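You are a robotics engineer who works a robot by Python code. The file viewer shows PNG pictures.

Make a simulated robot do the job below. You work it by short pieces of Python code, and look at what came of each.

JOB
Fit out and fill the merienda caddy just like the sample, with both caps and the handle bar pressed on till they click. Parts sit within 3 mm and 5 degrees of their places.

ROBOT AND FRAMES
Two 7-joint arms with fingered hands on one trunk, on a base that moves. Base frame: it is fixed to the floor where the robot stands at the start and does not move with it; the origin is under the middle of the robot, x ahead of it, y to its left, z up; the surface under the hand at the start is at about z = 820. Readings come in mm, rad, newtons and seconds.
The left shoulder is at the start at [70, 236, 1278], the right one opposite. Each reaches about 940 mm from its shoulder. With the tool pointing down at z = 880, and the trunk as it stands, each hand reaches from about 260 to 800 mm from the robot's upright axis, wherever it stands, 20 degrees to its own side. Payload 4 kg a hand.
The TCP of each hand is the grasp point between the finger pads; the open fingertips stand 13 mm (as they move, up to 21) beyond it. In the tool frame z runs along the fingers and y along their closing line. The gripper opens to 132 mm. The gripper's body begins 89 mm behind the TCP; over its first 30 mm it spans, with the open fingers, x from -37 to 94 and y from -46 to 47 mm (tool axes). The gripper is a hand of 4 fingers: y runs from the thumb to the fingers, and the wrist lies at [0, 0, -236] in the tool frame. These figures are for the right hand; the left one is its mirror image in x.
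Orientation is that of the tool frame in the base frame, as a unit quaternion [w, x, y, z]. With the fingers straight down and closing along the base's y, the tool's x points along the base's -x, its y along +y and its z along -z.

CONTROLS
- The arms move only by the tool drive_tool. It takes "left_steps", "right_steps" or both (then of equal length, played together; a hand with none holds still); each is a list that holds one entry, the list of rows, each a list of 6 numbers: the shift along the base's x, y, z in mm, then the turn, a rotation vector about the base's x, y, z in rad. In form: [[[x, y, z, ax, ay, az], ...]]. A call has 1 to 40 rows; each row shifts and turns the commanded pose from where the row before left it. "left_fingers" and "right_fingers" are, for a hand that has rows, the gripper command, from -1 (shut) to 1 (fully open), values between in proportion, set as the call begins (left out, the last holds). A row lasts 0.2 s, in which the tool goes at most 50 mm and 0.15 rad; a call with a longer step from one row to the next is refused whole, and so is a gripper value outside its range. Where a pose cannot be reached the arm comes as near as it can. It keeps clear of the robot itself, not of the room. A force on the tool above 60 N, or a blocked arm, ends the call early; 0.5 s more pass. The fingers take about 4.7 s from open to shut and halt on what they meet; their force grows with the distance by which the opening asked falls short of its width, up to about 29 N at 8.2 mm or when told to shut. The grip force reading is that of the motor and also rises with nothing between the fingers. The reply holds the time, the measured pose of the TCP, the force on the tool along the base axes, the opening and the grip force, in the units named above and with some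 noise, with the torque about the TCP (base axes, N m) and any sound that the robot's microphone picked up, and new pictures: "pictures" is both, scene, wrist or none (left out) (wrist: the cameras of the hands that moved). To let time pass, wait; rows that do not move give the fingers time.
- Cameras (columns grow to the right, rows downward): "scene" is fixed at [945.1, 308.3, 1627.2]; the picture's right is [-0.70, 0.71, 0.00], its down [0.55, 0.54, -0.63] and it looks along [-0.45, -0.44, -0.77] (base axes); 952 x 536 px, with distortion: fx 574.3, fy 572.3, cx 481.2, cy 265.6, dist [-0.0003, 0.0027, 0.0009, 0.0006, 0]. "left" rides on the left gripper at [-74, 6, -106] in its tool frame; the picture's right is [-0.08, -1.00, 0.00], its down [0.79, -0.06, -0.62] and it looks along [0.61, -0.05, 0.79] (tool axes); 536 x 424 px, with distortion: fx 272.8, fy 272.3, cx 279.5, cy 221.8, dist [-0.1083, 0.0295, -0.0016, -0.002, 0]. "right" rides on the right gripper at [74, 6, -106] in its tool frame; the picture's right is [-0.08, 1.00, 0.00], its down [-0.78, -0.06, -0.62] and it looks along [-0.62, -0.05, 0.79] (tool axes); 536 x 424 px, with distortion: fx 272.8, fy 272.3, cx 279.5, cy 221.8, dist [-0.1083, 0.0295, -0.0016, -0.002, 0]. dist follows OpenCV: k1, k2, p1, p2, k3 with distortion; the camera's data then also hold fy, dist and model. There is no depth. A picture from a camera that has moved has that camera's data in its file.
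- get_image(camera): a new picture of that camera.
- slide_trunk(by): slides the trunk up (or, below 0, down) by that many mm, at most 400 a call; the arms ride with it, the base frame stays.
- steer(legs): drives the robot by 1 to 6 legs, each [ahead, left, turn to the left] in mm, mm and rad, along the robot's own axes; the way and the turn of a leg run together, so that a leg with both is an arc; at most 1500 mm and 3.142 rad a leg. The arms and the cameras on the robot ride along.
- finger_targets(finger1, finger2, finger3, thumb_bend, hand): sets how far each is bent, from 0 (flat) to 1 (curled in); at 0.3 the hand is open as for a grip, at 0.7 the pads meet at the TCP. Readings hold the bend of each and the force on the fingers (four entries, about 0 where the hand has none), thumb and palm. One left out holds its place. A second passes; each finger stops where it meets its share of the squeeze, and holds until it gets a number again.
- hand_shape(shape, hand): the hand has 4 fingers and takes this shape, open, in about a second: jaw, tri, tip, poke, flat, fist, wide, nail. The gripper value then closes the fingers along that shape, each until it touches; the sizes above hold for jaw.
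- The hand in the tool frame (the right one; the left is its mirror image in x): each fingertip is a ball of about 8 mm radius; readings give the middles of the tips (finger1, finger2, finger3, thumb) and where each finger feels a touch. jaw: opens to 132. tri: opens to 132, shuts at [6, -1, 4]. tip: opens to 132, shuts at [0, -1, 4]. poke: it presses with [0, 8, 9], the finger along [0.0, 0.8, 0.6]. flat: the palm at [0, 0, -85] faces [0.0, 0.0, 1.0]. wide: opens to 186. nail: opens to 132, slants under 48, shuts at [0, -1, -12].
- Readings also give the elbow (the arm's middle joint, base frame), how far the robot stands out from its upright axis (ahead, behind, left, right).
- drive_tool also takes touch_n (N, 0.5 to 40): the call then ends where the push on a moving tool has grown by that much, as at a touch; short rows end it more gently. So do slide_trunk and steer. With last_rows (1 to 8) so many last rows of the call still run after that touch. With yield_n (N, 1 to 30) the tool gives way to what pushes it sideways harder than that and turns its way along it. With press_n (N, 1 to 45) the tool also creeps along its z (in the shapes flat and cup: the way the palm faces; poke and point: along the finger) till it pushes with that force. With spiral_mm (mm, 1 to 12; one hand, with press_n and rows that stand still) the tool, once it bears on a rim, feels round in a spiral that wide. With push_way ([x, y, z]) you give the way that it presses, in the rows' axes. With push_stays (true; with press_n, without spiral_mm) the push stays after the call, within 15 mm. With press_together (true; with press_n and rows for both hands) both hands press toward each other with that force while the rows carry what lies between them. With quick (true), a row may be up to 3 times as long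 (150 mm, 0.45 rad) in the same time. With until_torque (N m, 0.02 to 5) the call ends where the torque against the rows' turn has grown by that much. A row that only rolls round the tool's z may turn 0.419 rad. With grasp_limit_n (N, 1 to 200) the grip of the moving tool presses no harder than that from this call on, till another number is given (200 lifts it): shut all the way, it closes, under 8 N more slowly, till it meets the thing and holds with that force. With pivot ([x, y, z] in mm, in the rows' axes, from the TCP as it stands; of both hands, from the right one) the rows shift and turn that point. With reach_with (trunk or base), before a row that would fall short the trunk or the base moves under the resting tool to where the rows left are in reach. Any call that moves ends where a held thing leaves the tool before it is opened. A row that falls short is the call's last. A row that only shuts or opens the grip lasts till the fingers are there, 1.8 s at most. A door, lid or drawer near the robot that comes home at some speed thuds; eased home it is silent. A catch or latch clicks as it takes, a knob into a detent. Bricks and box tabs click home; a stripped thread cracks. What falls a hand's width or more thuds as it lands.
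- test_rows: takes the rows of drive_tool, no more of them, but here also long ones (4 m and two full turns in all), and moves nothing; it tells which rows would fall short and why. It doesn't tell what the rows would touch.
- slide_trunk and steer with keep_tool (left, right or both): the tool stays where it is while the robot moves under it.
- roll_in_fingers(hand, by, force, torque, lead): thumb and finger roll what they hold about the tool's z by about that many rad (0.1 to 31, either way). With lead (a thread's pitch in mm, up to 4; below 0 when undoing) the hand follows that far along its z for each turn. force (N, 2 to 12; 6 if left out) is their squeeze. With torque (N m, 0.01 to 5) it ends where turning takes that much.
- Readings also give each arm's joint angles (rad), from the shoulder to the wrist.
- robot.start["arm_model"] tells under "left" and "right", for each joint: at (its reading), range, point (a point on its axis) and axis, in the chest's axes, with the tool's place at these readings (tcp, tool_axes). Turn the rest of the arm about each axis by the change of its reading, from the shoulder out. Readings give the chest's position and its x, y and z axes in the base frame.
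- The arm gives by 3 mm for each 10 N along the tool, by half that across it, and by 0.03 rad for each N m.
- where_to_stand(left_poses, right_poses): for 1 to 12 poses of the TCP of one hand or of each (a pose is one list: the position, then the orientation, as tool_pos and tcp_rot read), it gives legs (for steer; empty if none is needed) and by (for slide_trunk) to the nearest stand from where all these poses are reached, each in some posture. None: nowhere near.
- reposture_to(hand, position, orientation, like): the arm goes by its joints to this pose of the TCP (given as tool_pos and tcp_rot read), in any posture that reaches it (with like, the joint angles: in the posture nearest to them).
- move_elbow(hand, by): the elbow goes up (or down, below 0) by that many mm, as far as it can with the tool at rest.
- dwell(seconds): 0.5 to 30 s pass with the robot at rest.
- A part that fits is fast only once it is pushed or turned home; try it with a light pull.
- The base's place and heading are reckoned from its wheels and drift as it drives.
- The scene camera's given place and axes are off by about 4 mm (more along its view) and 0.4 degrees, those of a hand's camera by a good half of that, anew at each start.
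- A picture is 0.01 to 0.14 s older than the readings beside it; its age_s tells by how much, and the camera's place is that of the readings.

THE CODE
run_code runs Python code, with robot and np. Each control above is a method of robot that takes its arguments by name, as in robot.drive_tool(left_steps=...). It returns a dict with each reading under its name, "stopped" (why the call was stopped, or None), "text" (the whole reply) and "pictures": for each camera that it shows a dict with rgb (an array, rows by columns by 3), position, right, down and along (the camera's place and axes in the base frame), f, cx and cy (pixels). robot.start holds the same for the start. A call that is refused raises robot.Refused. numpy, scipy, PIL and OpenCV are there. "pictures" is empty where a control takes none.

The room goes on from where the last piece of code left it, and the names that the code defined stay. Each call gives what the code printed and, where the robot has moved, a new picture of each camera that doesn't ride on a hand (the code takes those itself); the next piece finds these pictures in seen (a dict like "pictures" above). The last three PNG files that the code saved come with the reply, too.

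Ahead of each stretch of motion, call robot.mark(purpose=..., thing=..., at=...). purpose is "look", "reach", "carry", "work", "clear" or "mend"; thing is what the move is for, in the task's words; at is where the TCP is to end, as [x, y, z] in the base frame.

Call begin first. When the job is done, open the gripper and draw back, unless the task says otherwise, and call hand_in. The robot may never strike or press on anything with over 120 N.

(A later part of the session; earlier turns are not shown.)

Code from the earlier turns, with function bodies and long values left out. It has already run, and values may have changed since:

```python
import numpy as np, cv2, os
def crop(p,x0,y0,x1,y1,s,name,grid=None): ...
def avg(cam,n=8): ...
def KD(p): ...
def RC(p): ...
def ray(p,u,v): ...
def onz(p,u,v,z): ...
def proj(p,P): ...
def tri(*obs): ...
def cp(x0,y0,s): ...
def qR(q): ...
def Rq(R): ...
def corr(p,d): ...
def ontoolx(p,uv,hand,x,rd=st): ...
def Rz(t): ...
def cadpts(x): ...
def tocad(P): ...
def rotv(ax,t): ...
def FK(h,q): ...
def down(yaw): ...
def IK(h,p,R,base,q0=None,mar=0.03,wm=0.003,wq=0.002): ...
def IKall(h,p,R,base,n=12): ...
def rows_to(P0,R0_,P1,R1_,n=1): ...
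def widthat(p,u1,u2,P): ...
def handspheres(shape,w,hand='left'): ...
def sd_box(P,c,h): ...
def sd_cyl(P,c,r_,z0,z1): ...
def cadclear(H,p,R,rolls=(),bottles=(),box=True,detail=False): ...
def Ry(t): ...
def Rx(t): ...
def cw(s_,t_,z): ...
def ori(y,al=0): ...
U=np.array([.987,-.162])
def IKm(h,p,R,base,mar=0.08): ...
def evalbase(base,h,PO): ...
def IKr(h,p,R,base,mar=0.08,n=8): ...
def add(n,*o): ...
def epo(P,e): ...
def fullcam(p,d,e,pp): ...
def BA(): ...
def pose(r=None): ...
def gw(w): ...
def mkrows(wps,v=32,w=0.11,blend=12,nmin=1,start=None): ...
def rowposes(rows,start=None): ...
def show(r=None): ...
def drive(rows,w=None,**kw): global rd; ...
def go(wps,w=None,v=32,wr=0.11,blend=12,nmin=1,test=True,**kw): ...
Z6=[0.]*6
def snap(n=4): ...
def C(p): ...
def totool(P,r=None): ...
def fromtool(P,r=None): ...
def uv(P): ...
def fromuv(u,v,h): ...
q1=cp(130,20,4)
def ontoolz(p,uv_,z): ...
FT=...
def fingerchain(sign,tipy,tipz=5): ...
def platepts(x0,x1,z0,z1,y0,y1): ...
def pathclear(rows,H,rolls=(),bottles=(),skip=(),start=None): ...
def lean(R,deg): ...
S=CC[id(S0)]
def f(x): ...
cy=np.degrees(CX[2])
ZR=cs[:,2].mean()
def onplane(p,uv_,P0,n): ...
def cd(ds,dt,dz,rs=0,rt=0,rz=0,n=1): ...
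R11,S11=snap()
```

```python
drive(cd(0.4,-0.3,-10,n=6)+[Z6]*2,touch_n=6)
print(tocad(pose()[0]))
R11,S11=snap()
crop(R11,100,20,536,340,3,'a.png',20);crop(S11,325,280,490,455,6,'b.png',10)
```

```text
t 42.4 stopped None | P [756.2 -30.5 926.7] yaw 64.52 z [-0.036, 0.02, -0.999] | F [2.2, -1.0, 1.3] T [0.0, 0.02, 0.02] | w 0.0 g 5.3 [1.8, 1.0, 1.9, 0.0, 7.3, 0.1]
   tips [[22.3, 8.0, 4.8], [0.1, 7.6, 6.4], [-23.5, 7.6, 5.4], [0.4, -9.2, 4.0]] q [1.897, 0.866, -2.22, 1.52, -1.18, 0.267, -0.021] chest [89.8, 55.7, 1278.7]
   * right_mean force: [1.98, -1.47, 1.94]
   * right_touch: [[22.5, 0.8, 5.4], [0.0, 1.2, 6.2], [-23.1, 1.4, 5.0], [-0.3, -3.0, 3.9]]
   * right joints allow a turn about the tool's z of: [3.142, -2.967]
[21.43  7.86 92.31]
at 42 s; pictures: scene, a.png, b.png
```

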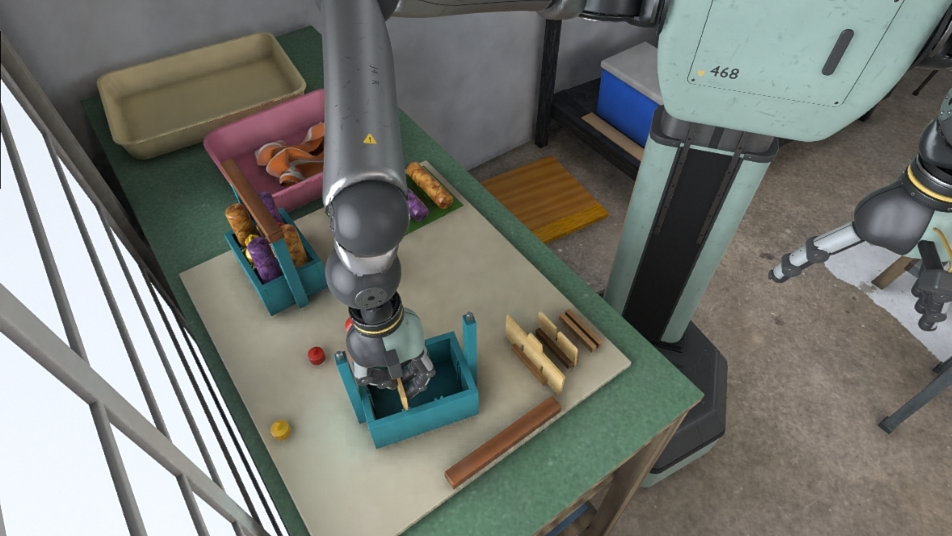

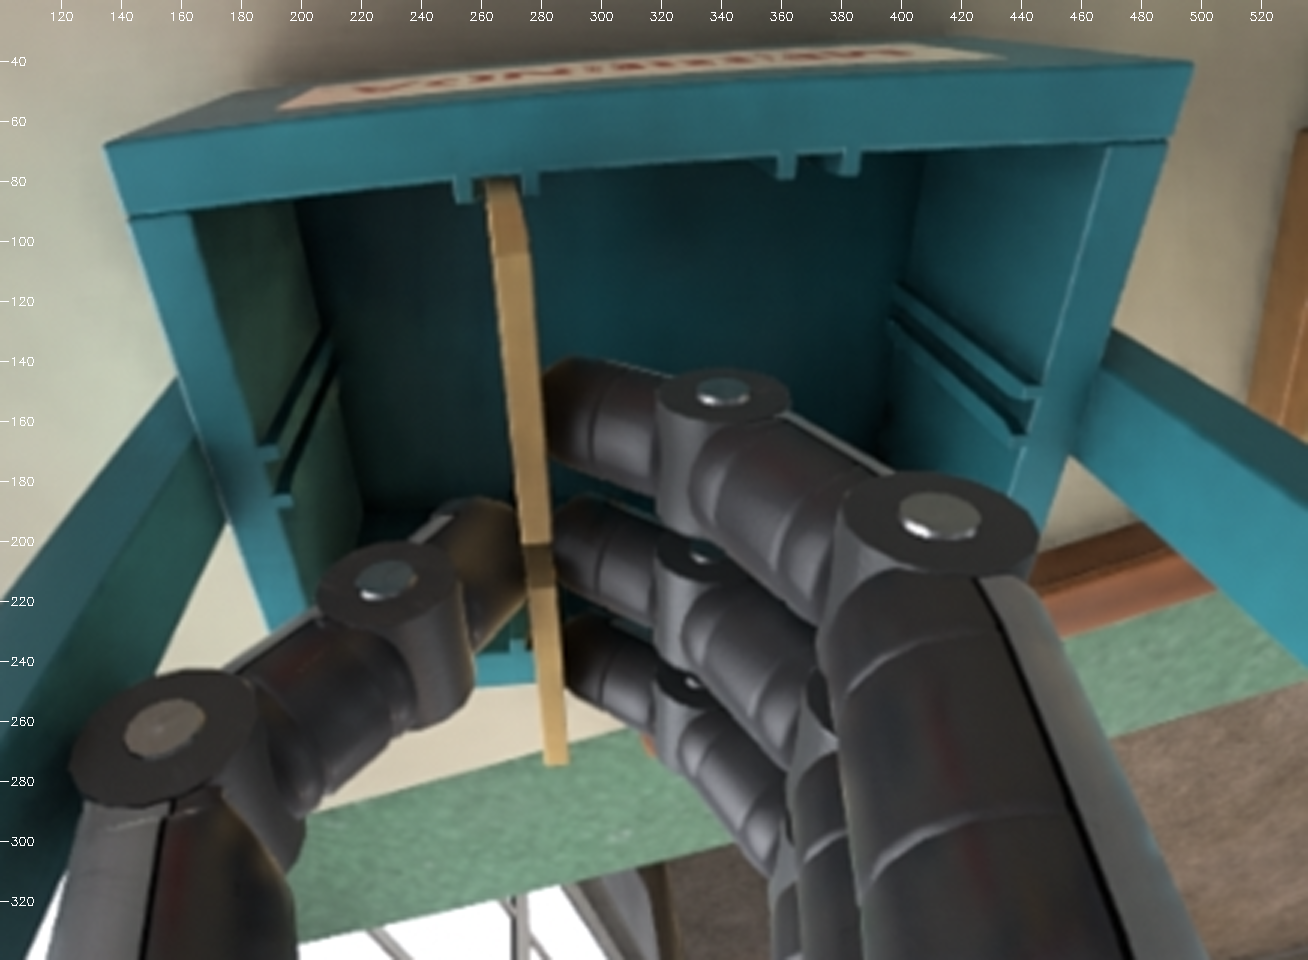

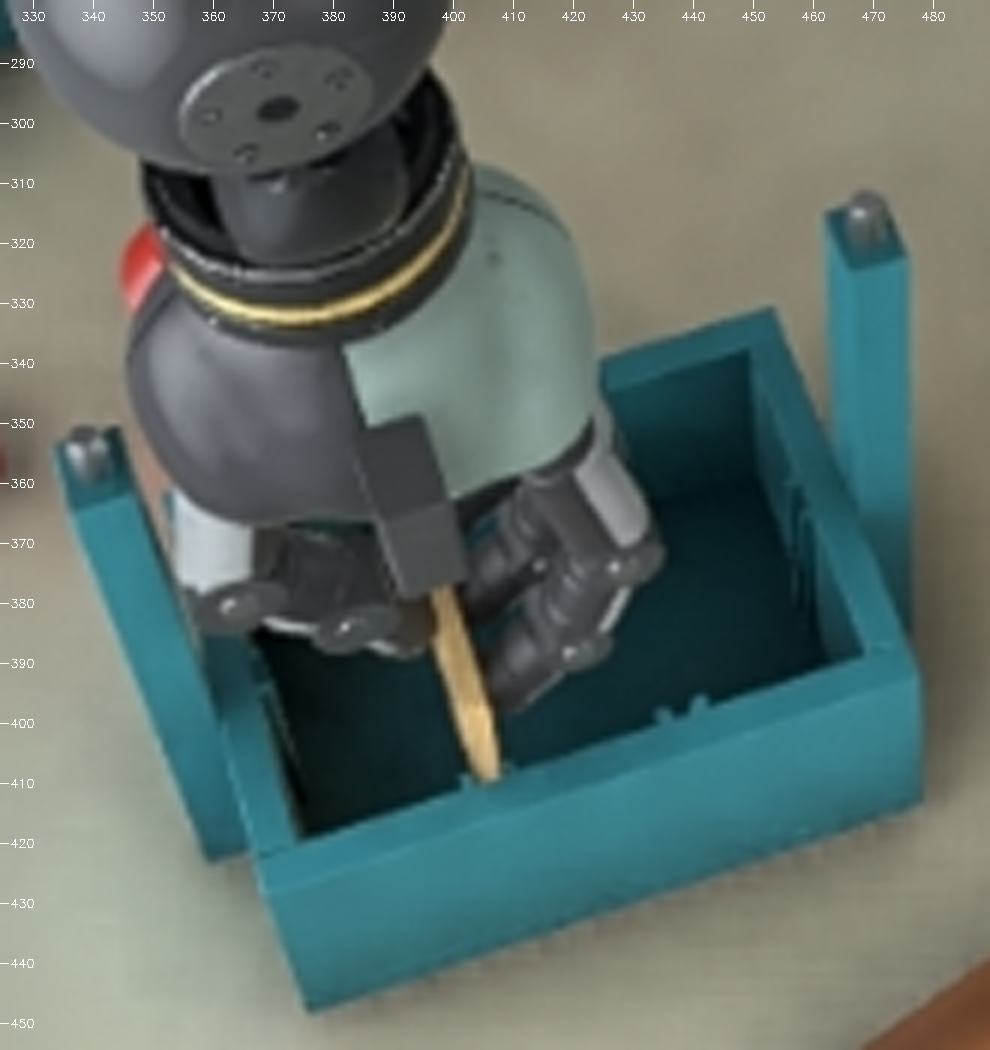

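```python
drive(cd(0.9,-0.3,-5,rt=-0.4,n=2)+cd(0.1,0,-25,rt=-0.8,n=9)+cd(0,0,-7,n=6),touch_n=6)
print(tocad(pose()[0]))
R11,S11=snap()
crop(R11,60,20,536,340,3,'a.png',20);crop(S11,325,280,490,455,6,'b.png',10)
```

```text
t 46.6 stopped stopped in row 17 (right hand): the force on the tool changed by as much as was asked; the commanded pose now lies on the row's line, as far along as the tool got | P [757.4 -32.  892.6] yaw 64.43 z [-0.016, 0.011, -1.0] | F [1.1, 0.3, 1.4] T [0.01, 0.02, -0.01] | w 0.0 g 5.6 [2.5, 1.3, 2.4, 0.1, 6.9, 0.0]
   tips [[22.3, 8.0, 4.8], [0.1, 7.6, 6.4], [-23.5, 7.6, 5.4], [0.4, -9.2, 4.0]] q [1.792, 0.873, -2.166, 1.501, -1.154, 0.187, -0.03] chest [89.5, 56.0, 1279.0]
   * right_touch: [[23.2, 0.6, 5.1], [0.2, 0.8, 5.7], [-22.8, 1.2, 5.3], [-0.1, -3.6, 4.0]]
   * right joints allow a turn about the tool's z of: [3.142, -2.967]
   * stopped in row 17 (right hand): the force on the tool changed by as much as was asked; the commanded pose now lies on the row's line, as far along as the tool got
[23.17  7.03 58.21]
at 47 s; pictures: scene, a.png, b.png
```

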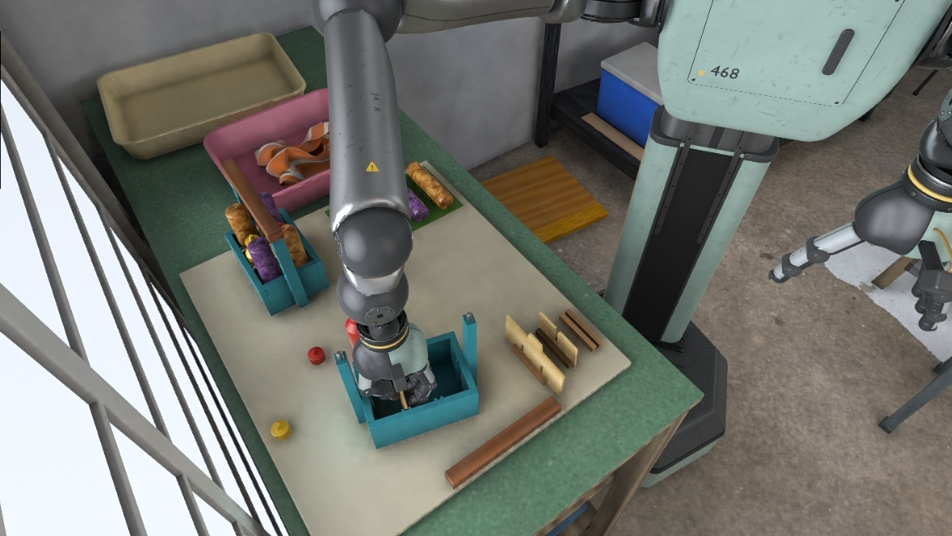

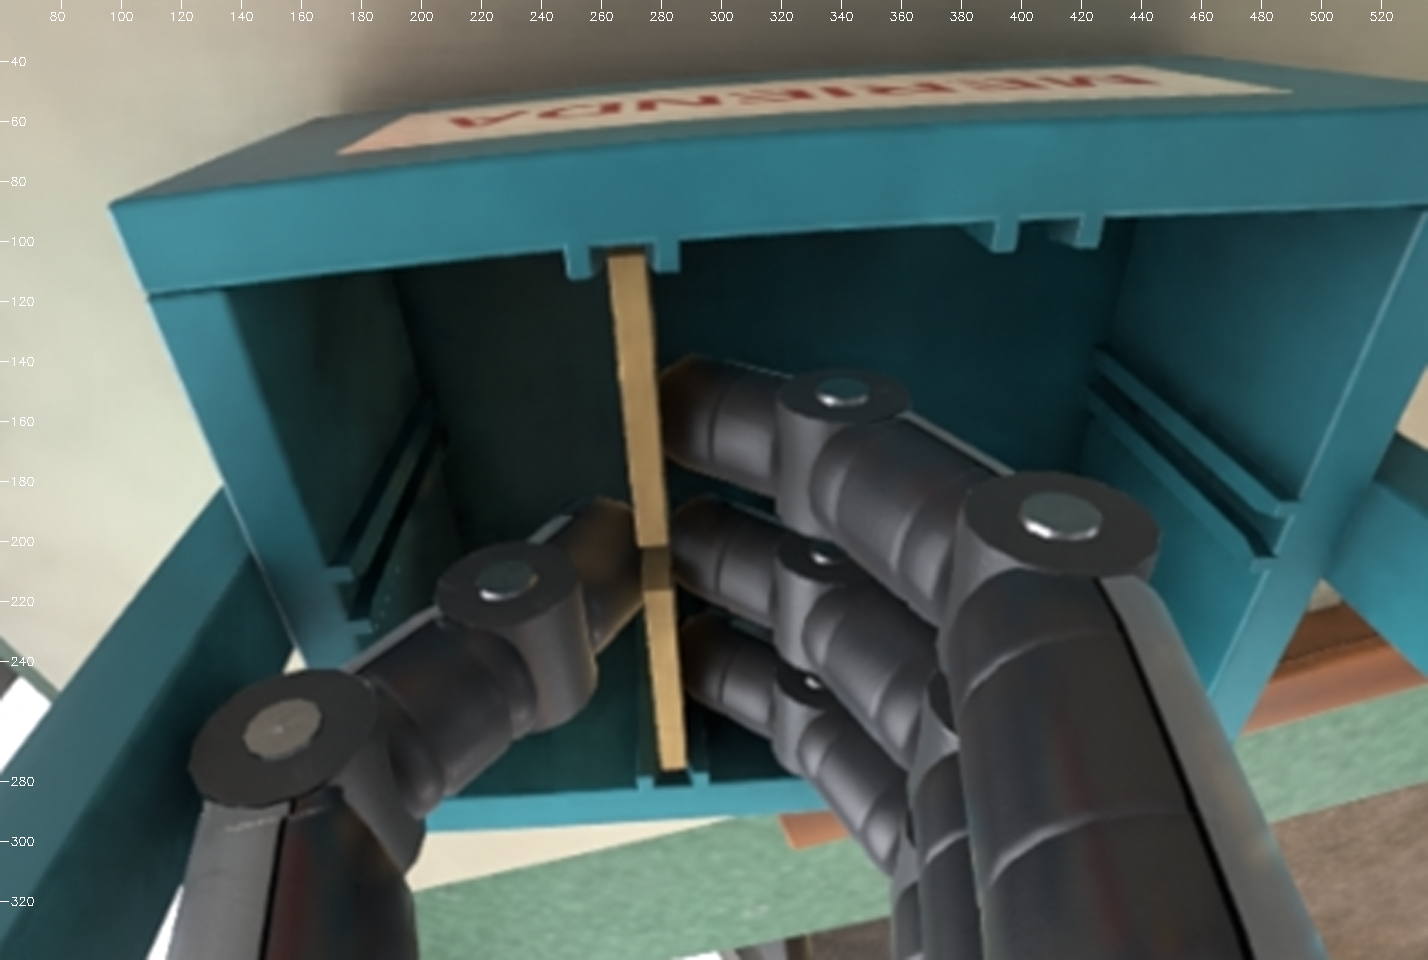

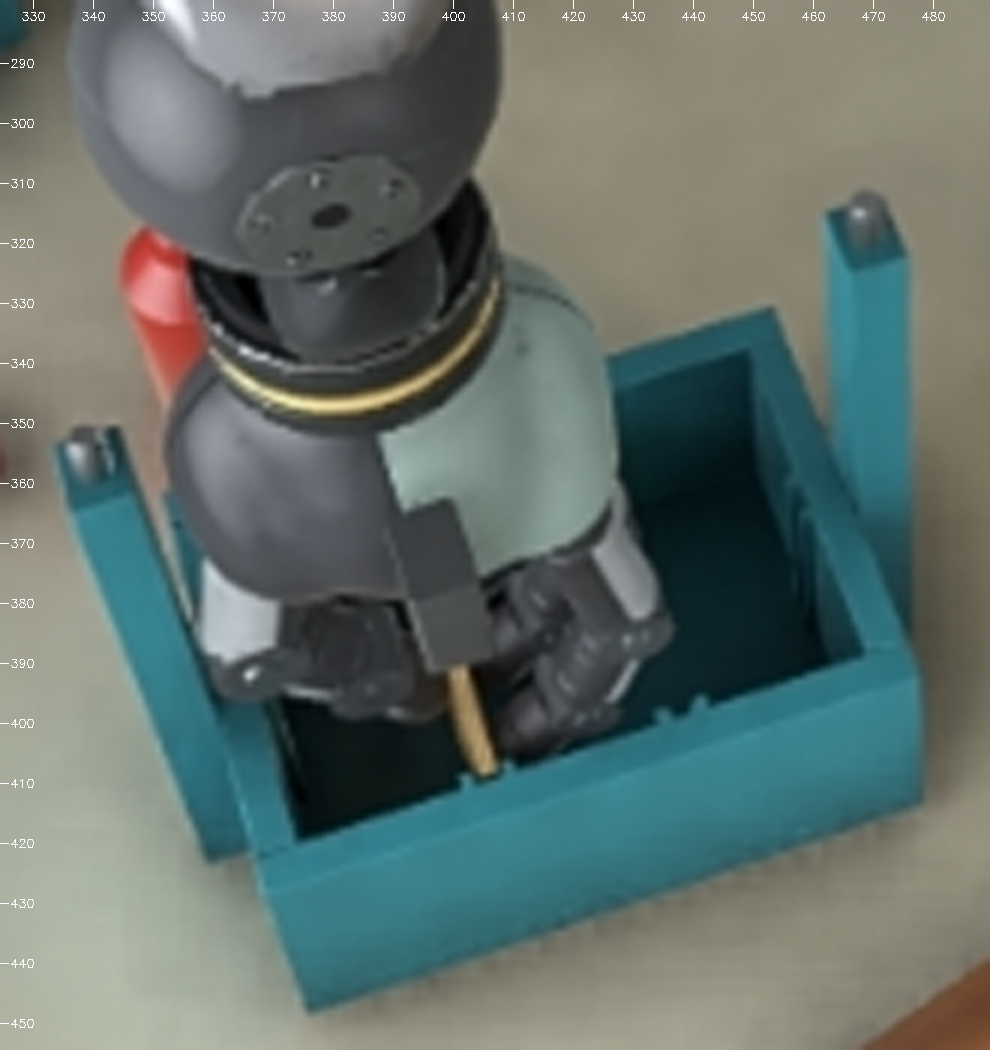

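```python
robot.mark(purpose='clear',thing='first short divider',at=[float(x) for x in cw(10,0,100)])
drive(cd(-1.5,0,0,n=2),w=9)
P,R=pose()
O2=lean(ori(80.2),-2)
Hh=handspheres('jaw',16)
wps=[(cw(21.5,7,84),R),(cw(0,-15,108),ori(cy+90)),(cw(-40,-68,118),ori(66)),(cw(-140,-60,118),ori(72)),(fromuv(502,147,108),O2),(fromuv(504,147,82),O2)]
rows=mkrows(wps,v=26,blend=12);print(len(rows),pathclear(rows,Hh),pathclear(rows,handspheres('jaw',9)))
```

```text
t 48.1 stopped None | P [755.3 -31.2 892.7] yaw 64.42 z [-0.016, 0.007, -1.0] | F [-0.8, 0.0, 0.5] T [0.0, 0.0, 0.0] | w 8.3 g 0.1 [0.0, 0.0, 0.0, 0.0, 0.7, 0.0]
   tips [[22.4, 11.8, 5.3], [-0.1, 14.0, 6.6], [-22.7, 12.9, 5.5], [-0.4, -14.8, 3.9]] q [1.792, 0.874, -2.166, 1.51, -1.152, 0.182, -0.023] chest [89.6, 56.1, 1279.0]
   * right_touch: [-, -, -, [-1.1, -56.5, -42.0]]
   * right joints allow a turn about the tool's z of: [3.142, -3.142]
17 {'box': -20.0, 'post-1': 5.2, 'post1': -1.3, 'd2': 15.7, 'dl': 25.7, 'tab': 17.5} {'box': -20.0, 'post-1': 7.1, 'post1': 1.4, 'd2': 14.2, 'dl': 28.6, 'tab': 20.3}
at 48 s; pictures: scene
```

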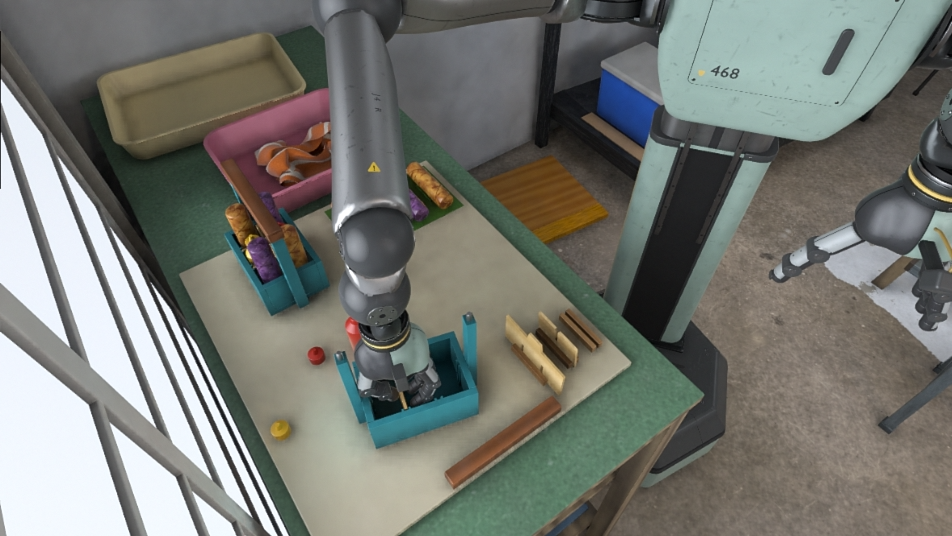

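```python
FT['t']=([8,14.8,21.8,47,76],[18.5,25,30.1,51,73.6],[-14,-14,-14.3,-15,-13.5],[39,45.5,49.5,59,59.2],[-42.4,-42.5,-43.6,-47,-45.6])
wps=[(cw(19.5,7,62),ori(cy+90)),(cw(19.5,7,88),ori(cy+90)),(cw(0,-20,112),ori(cy+90)),(cw(-25,-78,122),ori(66)),(cw(-140,-70,122),ori(72)),(fromuv(500,147,110),O2),(fromuv(503,147,82),O2)]
rows=mkrows(wps,v=26,blend=8);print(len(rows),pathclear(rows,handspheres('jaw',9)))
robot.mark(purpose='reach',thing='second short divider',at=[float(x) for x in fromuv(503,147,46)])
go(wps,v=26,blend=8)
print(uv(pose()[0]))
R12,S12=snap()
crop(R12,130,20,400,300,4,'a.png',20);crop(S12,325,280,490,455,6,'b.png',10)
```

```text
18 {'box': -20.1, 'post-1': 16.6, 'post1': 0.1, 'd2': 14.6, 'dl': 29.5, 'tab': 20.4}
t 52.2 stopped None | P [518.9  65.4 918.3] yaw 80.19 z [-0.04, 0.011, -0.999] | F [-0.9, -0.4, -0.7] T [0.05, -0.01, 0.01] | w 7.8 g 0.0 [0.0, 0.1, 0.1, 0.0, 0.0, 0.0]
   tips [[23.0, 11.9, 5.4], [-0.1, 12.8, 5.3], [-22.7, 12.9, 5.5], [-0.5, -13.4, 4.1]] q [1.827, 0.757, -2.059, 2.25, -1.19, -0.016, 0.51] chest [88.1, 57.7, 1278.4]
   * right joints allow a turn about the tool's z of: [2.443, -3.491]
[501.56 148.61  83.91]
at 52 s; pictures: scene, a.png, b.png
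```

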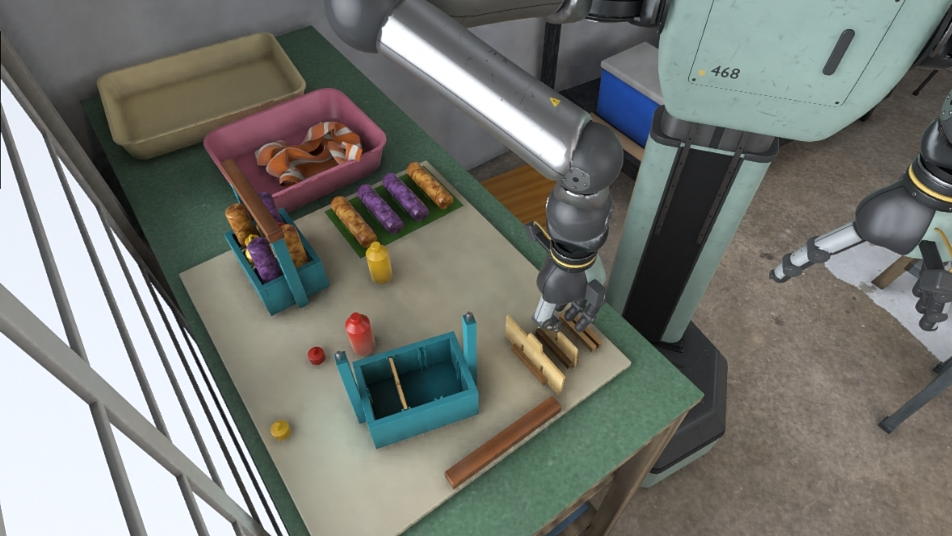

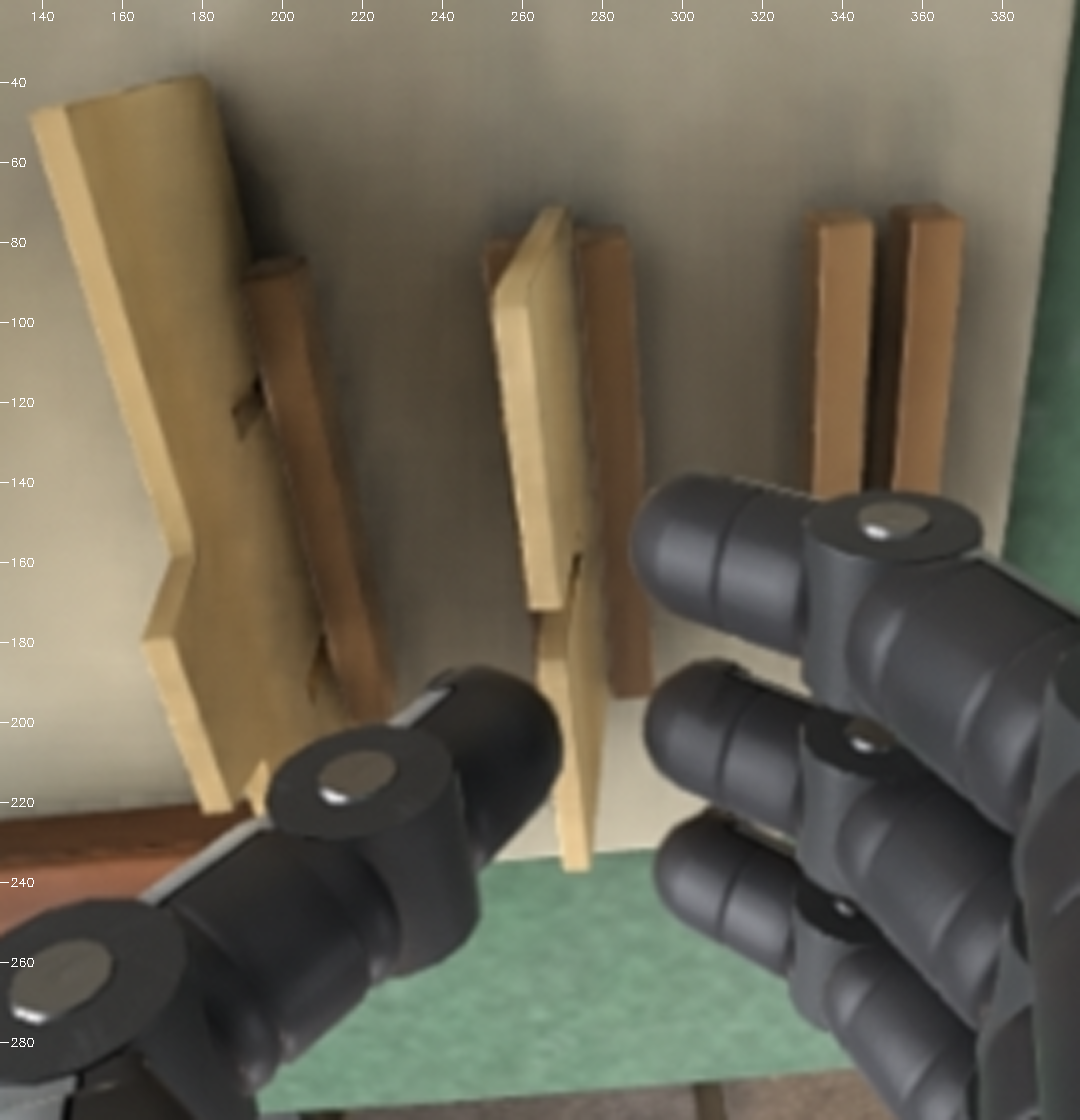

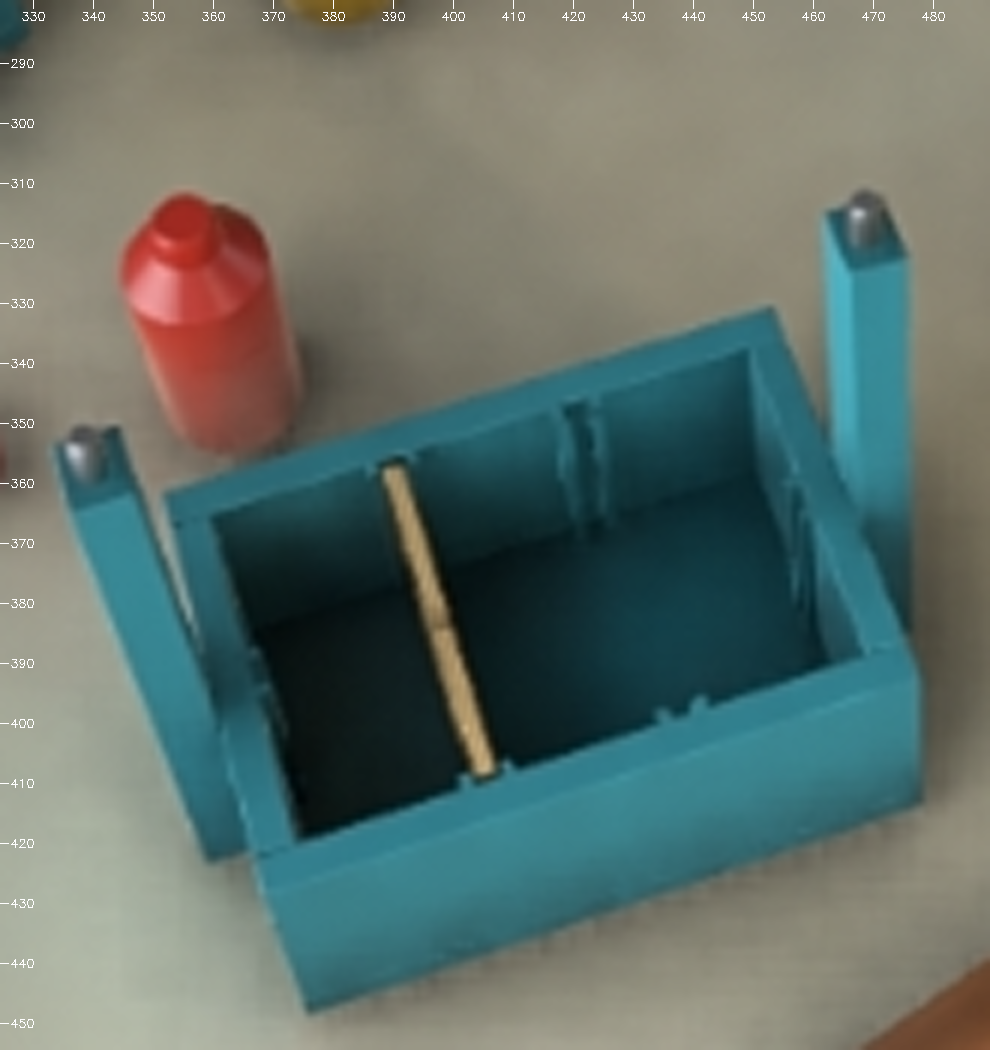

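```python
c12=C(R12)
E=[uv(onz(c12,*q1(*q),890)) for q in [(509,308),(545,609),(552,657),(577,870)]];print(E)
print('tab',[uv(onz(c12,*q1(*q),907)) for q in [(158,638),(217,812)]])
vc=(E[0][1]+E[3][1])/2
O=ori(80.2)
go([(fromuv(506.5,vc+4,70),O),(fromuv(506,vc+4,58),O),(fromuv(498.3,vc+4,48),O)],v=7,blend=2)
print(uv(pose()[0]))
drive([Z6]*2,w=2.5,grasp_limit_n=5)
R13,S13=snap()
crop(R13,130,20,400,300,4,'a.png',20)
```

```text
[array([508.14, 104.07,  55.61]), array([508.43, 142.54,  55.61]), array([508.31, 149.94,  55.61]), array([508.67, 189.  ,  55.61])]
tab [array([552.97, 132.33,  72.61]), array([553.73, 158.47,  72.61])]
t 54.3 stopped None | P [516.1  66.1 880.1] yaw 80.27 z [0.004, 0.001, -1.0] | F [0.0, 0.0, -0.2] T [-0.02, 0.02, 0.01] | w 7.8 g 0.1 [0.1, 0.1, 0.0, 0.0, 0.0, 0.1]
   tips [[23.0, 11.9, 5.4], [-0.1, 12.8, 5.3], [-22.7, 12.9, 5.5], [-0.5, -13.4, 4.1]] q [1.742, 0.707, -2.093, 2.225, -1.166, -0.145, 0.527] chest [88.3, 57.7, 1278.4]
   * right joints allow a turn about the tool's z of: [2.443, -3.491]
[498.68 148.85  45.71]
t 55.3 stopped None | P [516.3  66.  880.1] yaw 80.27 z [0.004, 0.001, -1.0] | F [0.0, 0.8, 1.0] T [0.0, -0.01, 0.02] | w 0.1 g 5.1 [1.8, 1.0, 2.1, 0.0, 4.8, 0.0]
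   tips [[21.8, 7.1, 6.0], [-0.1, 7.9, 4.6], [-23.0, 8.2, 5.5], [0.3, -10.2, 4.6]] q [1.742, 0.709, -2.093, 2.225, -1.166, -0.145, 0.527] chest [88.4, 57.7, 1278.4]
   * right_mean force: [-0.06, 0.21, 0.33]
   * right_touch: [[23.7, 0.2, 5.2], [0.1, 1.1, 5.3], [-23.3, 1.1, 4.9], [0.3, -2.6, 4.1]]
   * right joints allow a turn about the tool's z of: [2.443, -3.491]
at 55 s; pictures: scene, a.png
```

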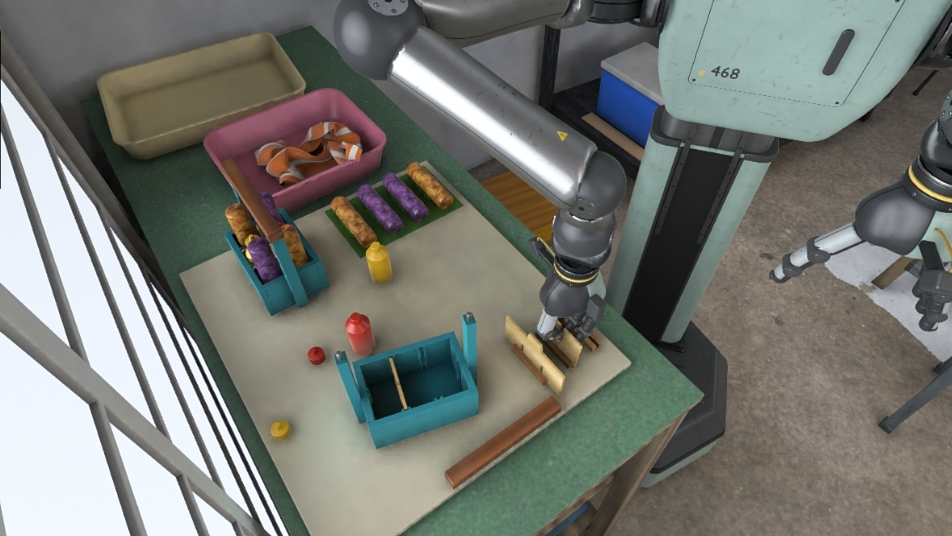

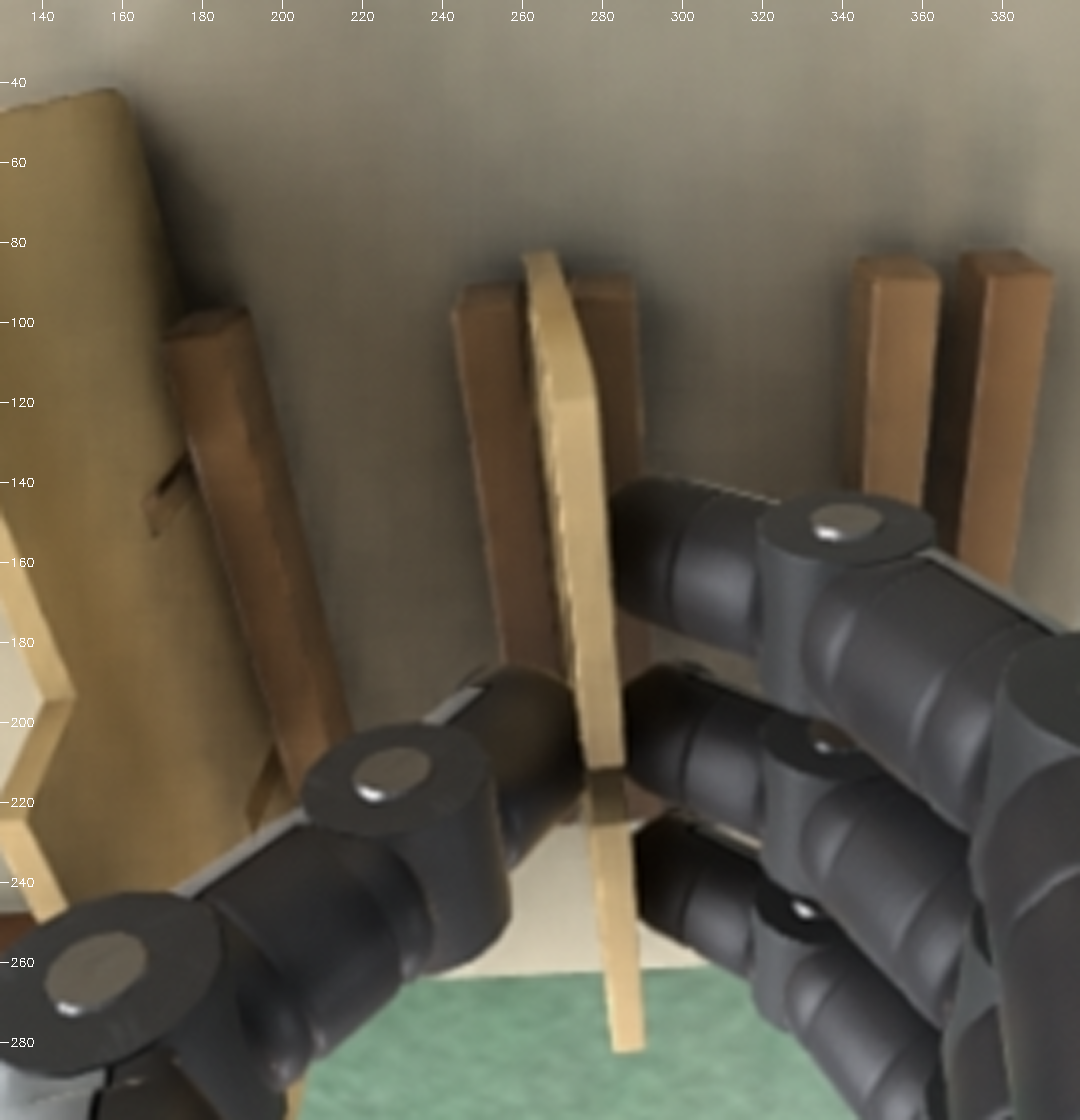

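```python
print([ontoolz(R13,q1(*q),z) for q,z in [((575,401),-9.9),((628,1051),-9.9),((540,252),43.7)]])
robot.mark(purpose='carry',thing='second short divider',at=[float(x) for x in cw(-24,3,56)])
P,R=pose()
go([(P+np.r_[-U*0.6,18],R)],v=9)
Ra,Sa=snap(2)
crop(np.concatenate([p['rgb'][50:300,230:320] for p in (R13,Ra)],1),0,0,180,250,4,'a.png')
```

```text
[array([43.36,  1.43, -9.9 ]), array([-42.39,   0.67,  -9.9 ]), array([46.04, -3.55, 43.7 ])]
t 56.6 stopped None | P [516.1  66.5 898.3] yaw 80.27 z [0.004, 0.001, -1.0] | F [0.9, 0.3, 0.1] T [0.02, -0.01, -0.03] | w 0.1 g 4.9 [1.9, 1.1, 1.9, 0.0, 4.8, 0.0]
   tips [[21.8, 7.1, 6.0], [-0.1, 7.9, 4.6], [-23.0, 8.2, 5.5], [0.3, -10.2, 4.6]] q [1.792, 0.712, -2.089, 2.253, -1.176, -0.105, 0.552] chest [88.3, 57.5, 1278.3]
   * right_touch: [[23.5, 2.0, 4.8], [0.3, 1.4, 3.7], [-23.2, 1.3, 5.2], [0.2, -2.9, 4.9]]
   * right joints allow a turn about the tool's z of: [2.443, -3.491]
at 57 s; pictures: scene, a.png
```

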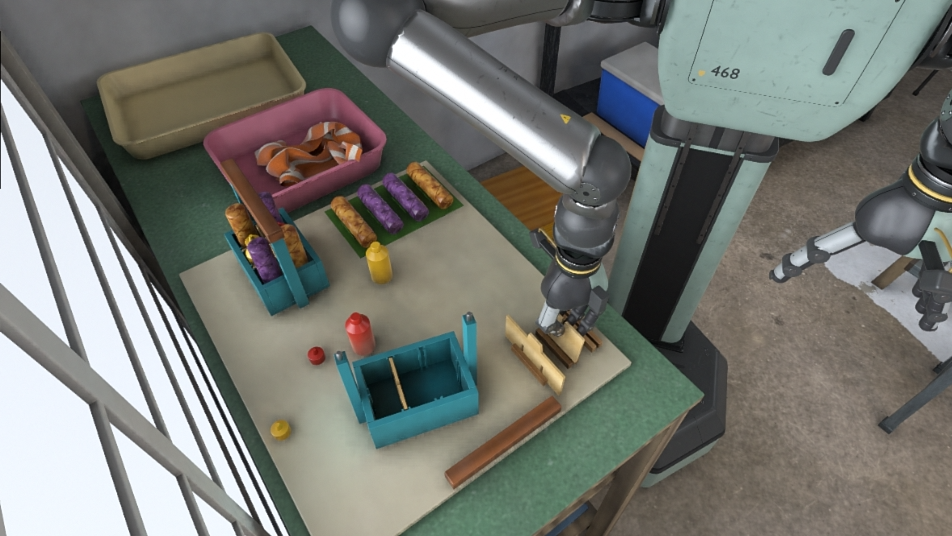

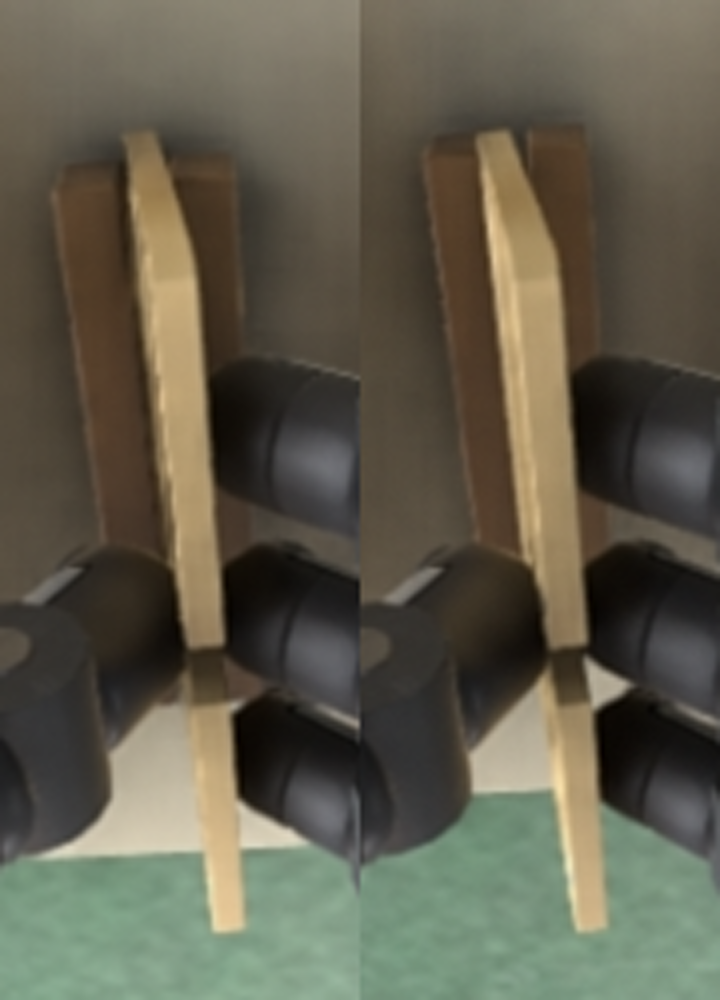

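```python
Hh=np.r_[handspheres('jaw',0),platepts(-41,45,-10,45,1.4,-5)]
P,R=pose();Oc=lean(ori(cy+90),-7)
wps=[(P+[-3,0,68],R),(cw(-170,-65,146),ori(74)),(cw(-100,-85,146),lean(ori(68),-2)),(cw(-20,-65,144),lean(ori(cy+90),-5)),(cw(-23.5,1,132),Oc),(cw(-23.5,1,122),Oc)]
rows=mkrows(wps,v=24,blend=12);print(len(rows),pathclear(rows,Hh,skip=['d2']))
go(wps,v=24,blend=12)
print(tocad(pose()[0]))
R14,S14=snap()
crop(R14,70,20,400,300,4,'a.png',20);crop(R14,235,55,295,125,14,'b.png',5);crop(S14,420,365,455,410,20,'c.png',5)
```

```text
19 {'box': 5.6, 'post-1': 9.2, 'dl': 29.4, 'tab': 19.9, 'board': 20.6}
t 60.9 stopped None | P [712.1 -18.9 957.3] yaw 63.96 z [-0.107, 0.046, -0.993] | F [0.2, -0.5, 0.3] T [-0.01, -0.01, 0.03] | w 0.1 g 5.2 [1.8, 1.4, 1.8, 0.1, 5.0, 0.1]
   tips [[21.8, 7.1, 6.0], [-0.1, 7.9, 4.6], [-23.0, 8.2, 5.5], [0.3, -10.2, 4.6]] q [1.944, 0.918, -2.162, 1.651, -1.258, 0.312, 0.052] chest [89.5, 57.6, 1278.0]
   * right_touch: [[23.5, 0.3, 6.1], [0.4, 0.9, 3.4], [-22.8, 0.7, 4.9], [-0.2, -3.4, 5.5]]
   * right joints allow a turn about the tool's z of: [2.967, -3.142]
[-23.32  -0.88 122.91]
at 61 s; pictures: scene, a.png, b.png, c.png
```

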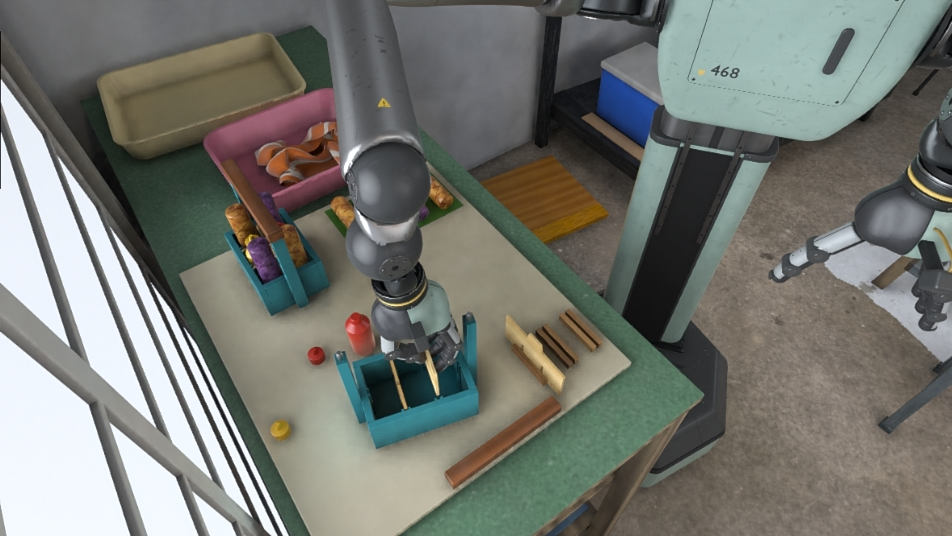

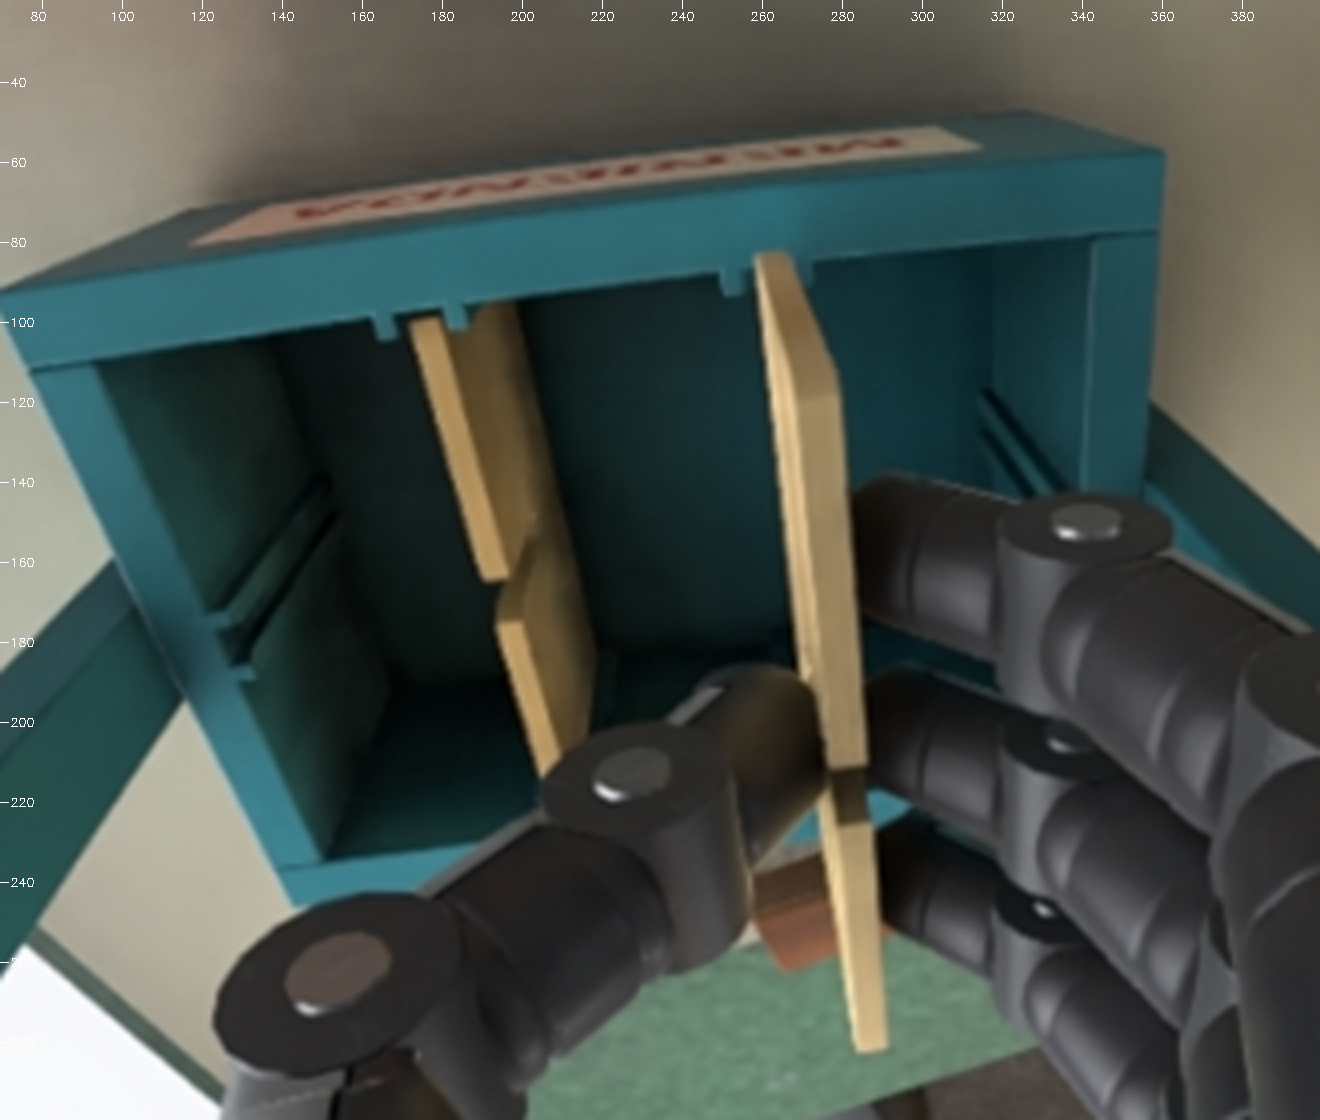

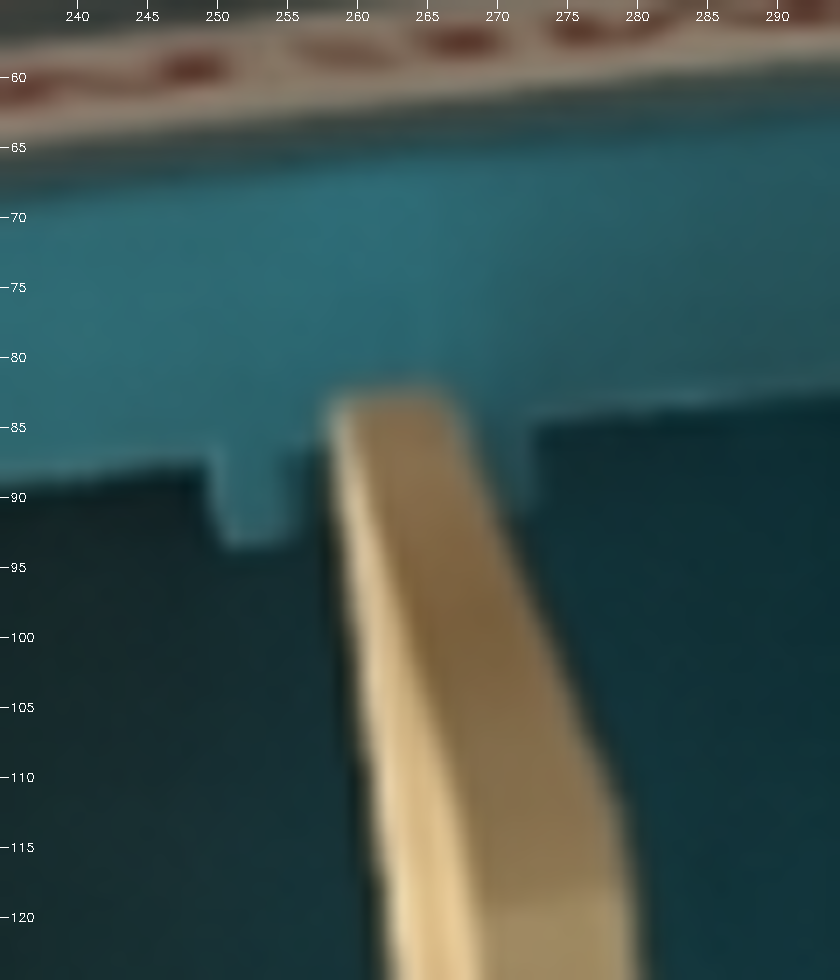

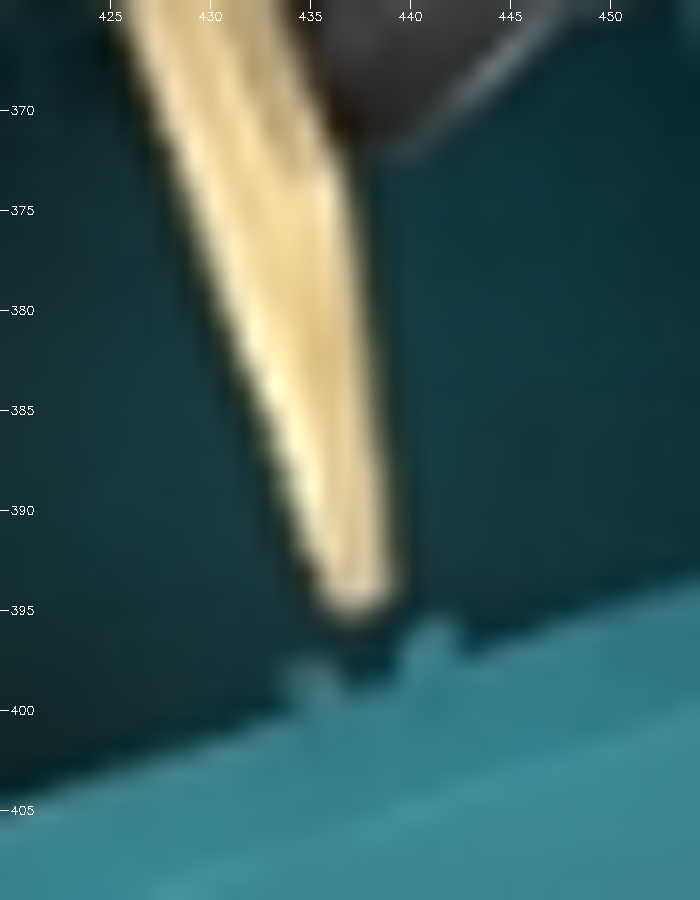

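```python
c14=C(R14);q2=cp(70,20,4);q3=cp(235,55,14);zt=pose()[0][2]
print('near bottom',tocad(onz(c14,*q3(386,386),zt-45.3)),'near top',tocad(onz(c14,*q2(817,396),zt+10.5)),'far top',tocad(onz(c14,*q2(871,1050),zt+10.5)),'slot',tocad(onz(c14,*q2(848,767),zt+10.5)),tocad(onz(c14,*q2(853,824),zt+10.5)))
print('ribs outer',tocad(onz(c14,*q3(207,460),ZR)),tocad(onz(c14,*q3(539,427),ZR)),'d1 slot',tocad(onz(c14,*q2(495,580),ZR-4.5)),tocad(onz(c14,*q2(509,622),ZR-4.5)))
print('scene far bottom',tocad(onz(S,*cp(420,365,20)(357,610),zt-45.3)))
print('ref: first divider far bottom when centred',tocad(onz(S,*cp(390,375,20)(325,694),954.3-47.6)))
```

```text
near bottom [-23.8  -48.06  77.61] near top [-23.81 -46.14 133.41] far top [-23.25  37.16 133.41] slot [-23.56  -8.07 133.41] [-23.55  -0.5  133.41]
ribs outer [-17.17 -44.83  70.  ] [-29.72 -44.71  70.  ] d1 slot [23.51 -3.52 65.5 ] [23.21  3.89 65.5 ]
scene far bottom [-22.06  42.22  77.61]
ref: first divider far bottom when centred [23.54 44.84 72.31]
at 61 s; pictures: none, as the robot has not moved
```

```python
drive(cd(0.2,3.5,-5.5,rz=0.35,n=3))
print(tocad(pose()[0]))
R14,S14=snap()
crop(R14,235,55,295,125,14,'b.png',5);crop(S14,420,365,455,410,20,'c.png',5)
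```

```text
t 62.0 stopped None | P [714. -15. 951.] yaw 64.70 z [-0.114, 0.053, -0.992] | F [0.2, 0.0, 0.3] T [0.0, -0.03, 0.0] | w 0.1 g 4.6 [1.8, 1.4, 1.7, 0.1, 5.1, 0.0]
   tips [[21.8, 7.1, 6.0], [-0.1, 7.9, 4.6], [-23.0, 8.2, 5.5], [0.3, -10.2, 4.6]] q [1.95, 0.897, -2.197, 1.634, -1.225, 0.335, 0.045] chest [89.3, 57.5, 1277.5]
   * right_touch: [[23.1, 1.5, 5.1], [-0.3, 1.3, 3.9], [-23.5, 0.7, 6.2], [-0.2, -2.4, 5.0]]
   * right joints allow a turn about the tool's z of: [2.967, -3.142]
[-23.31   3.46 116.61]
at 62 s; pictures: scene, b.png, c.png
```

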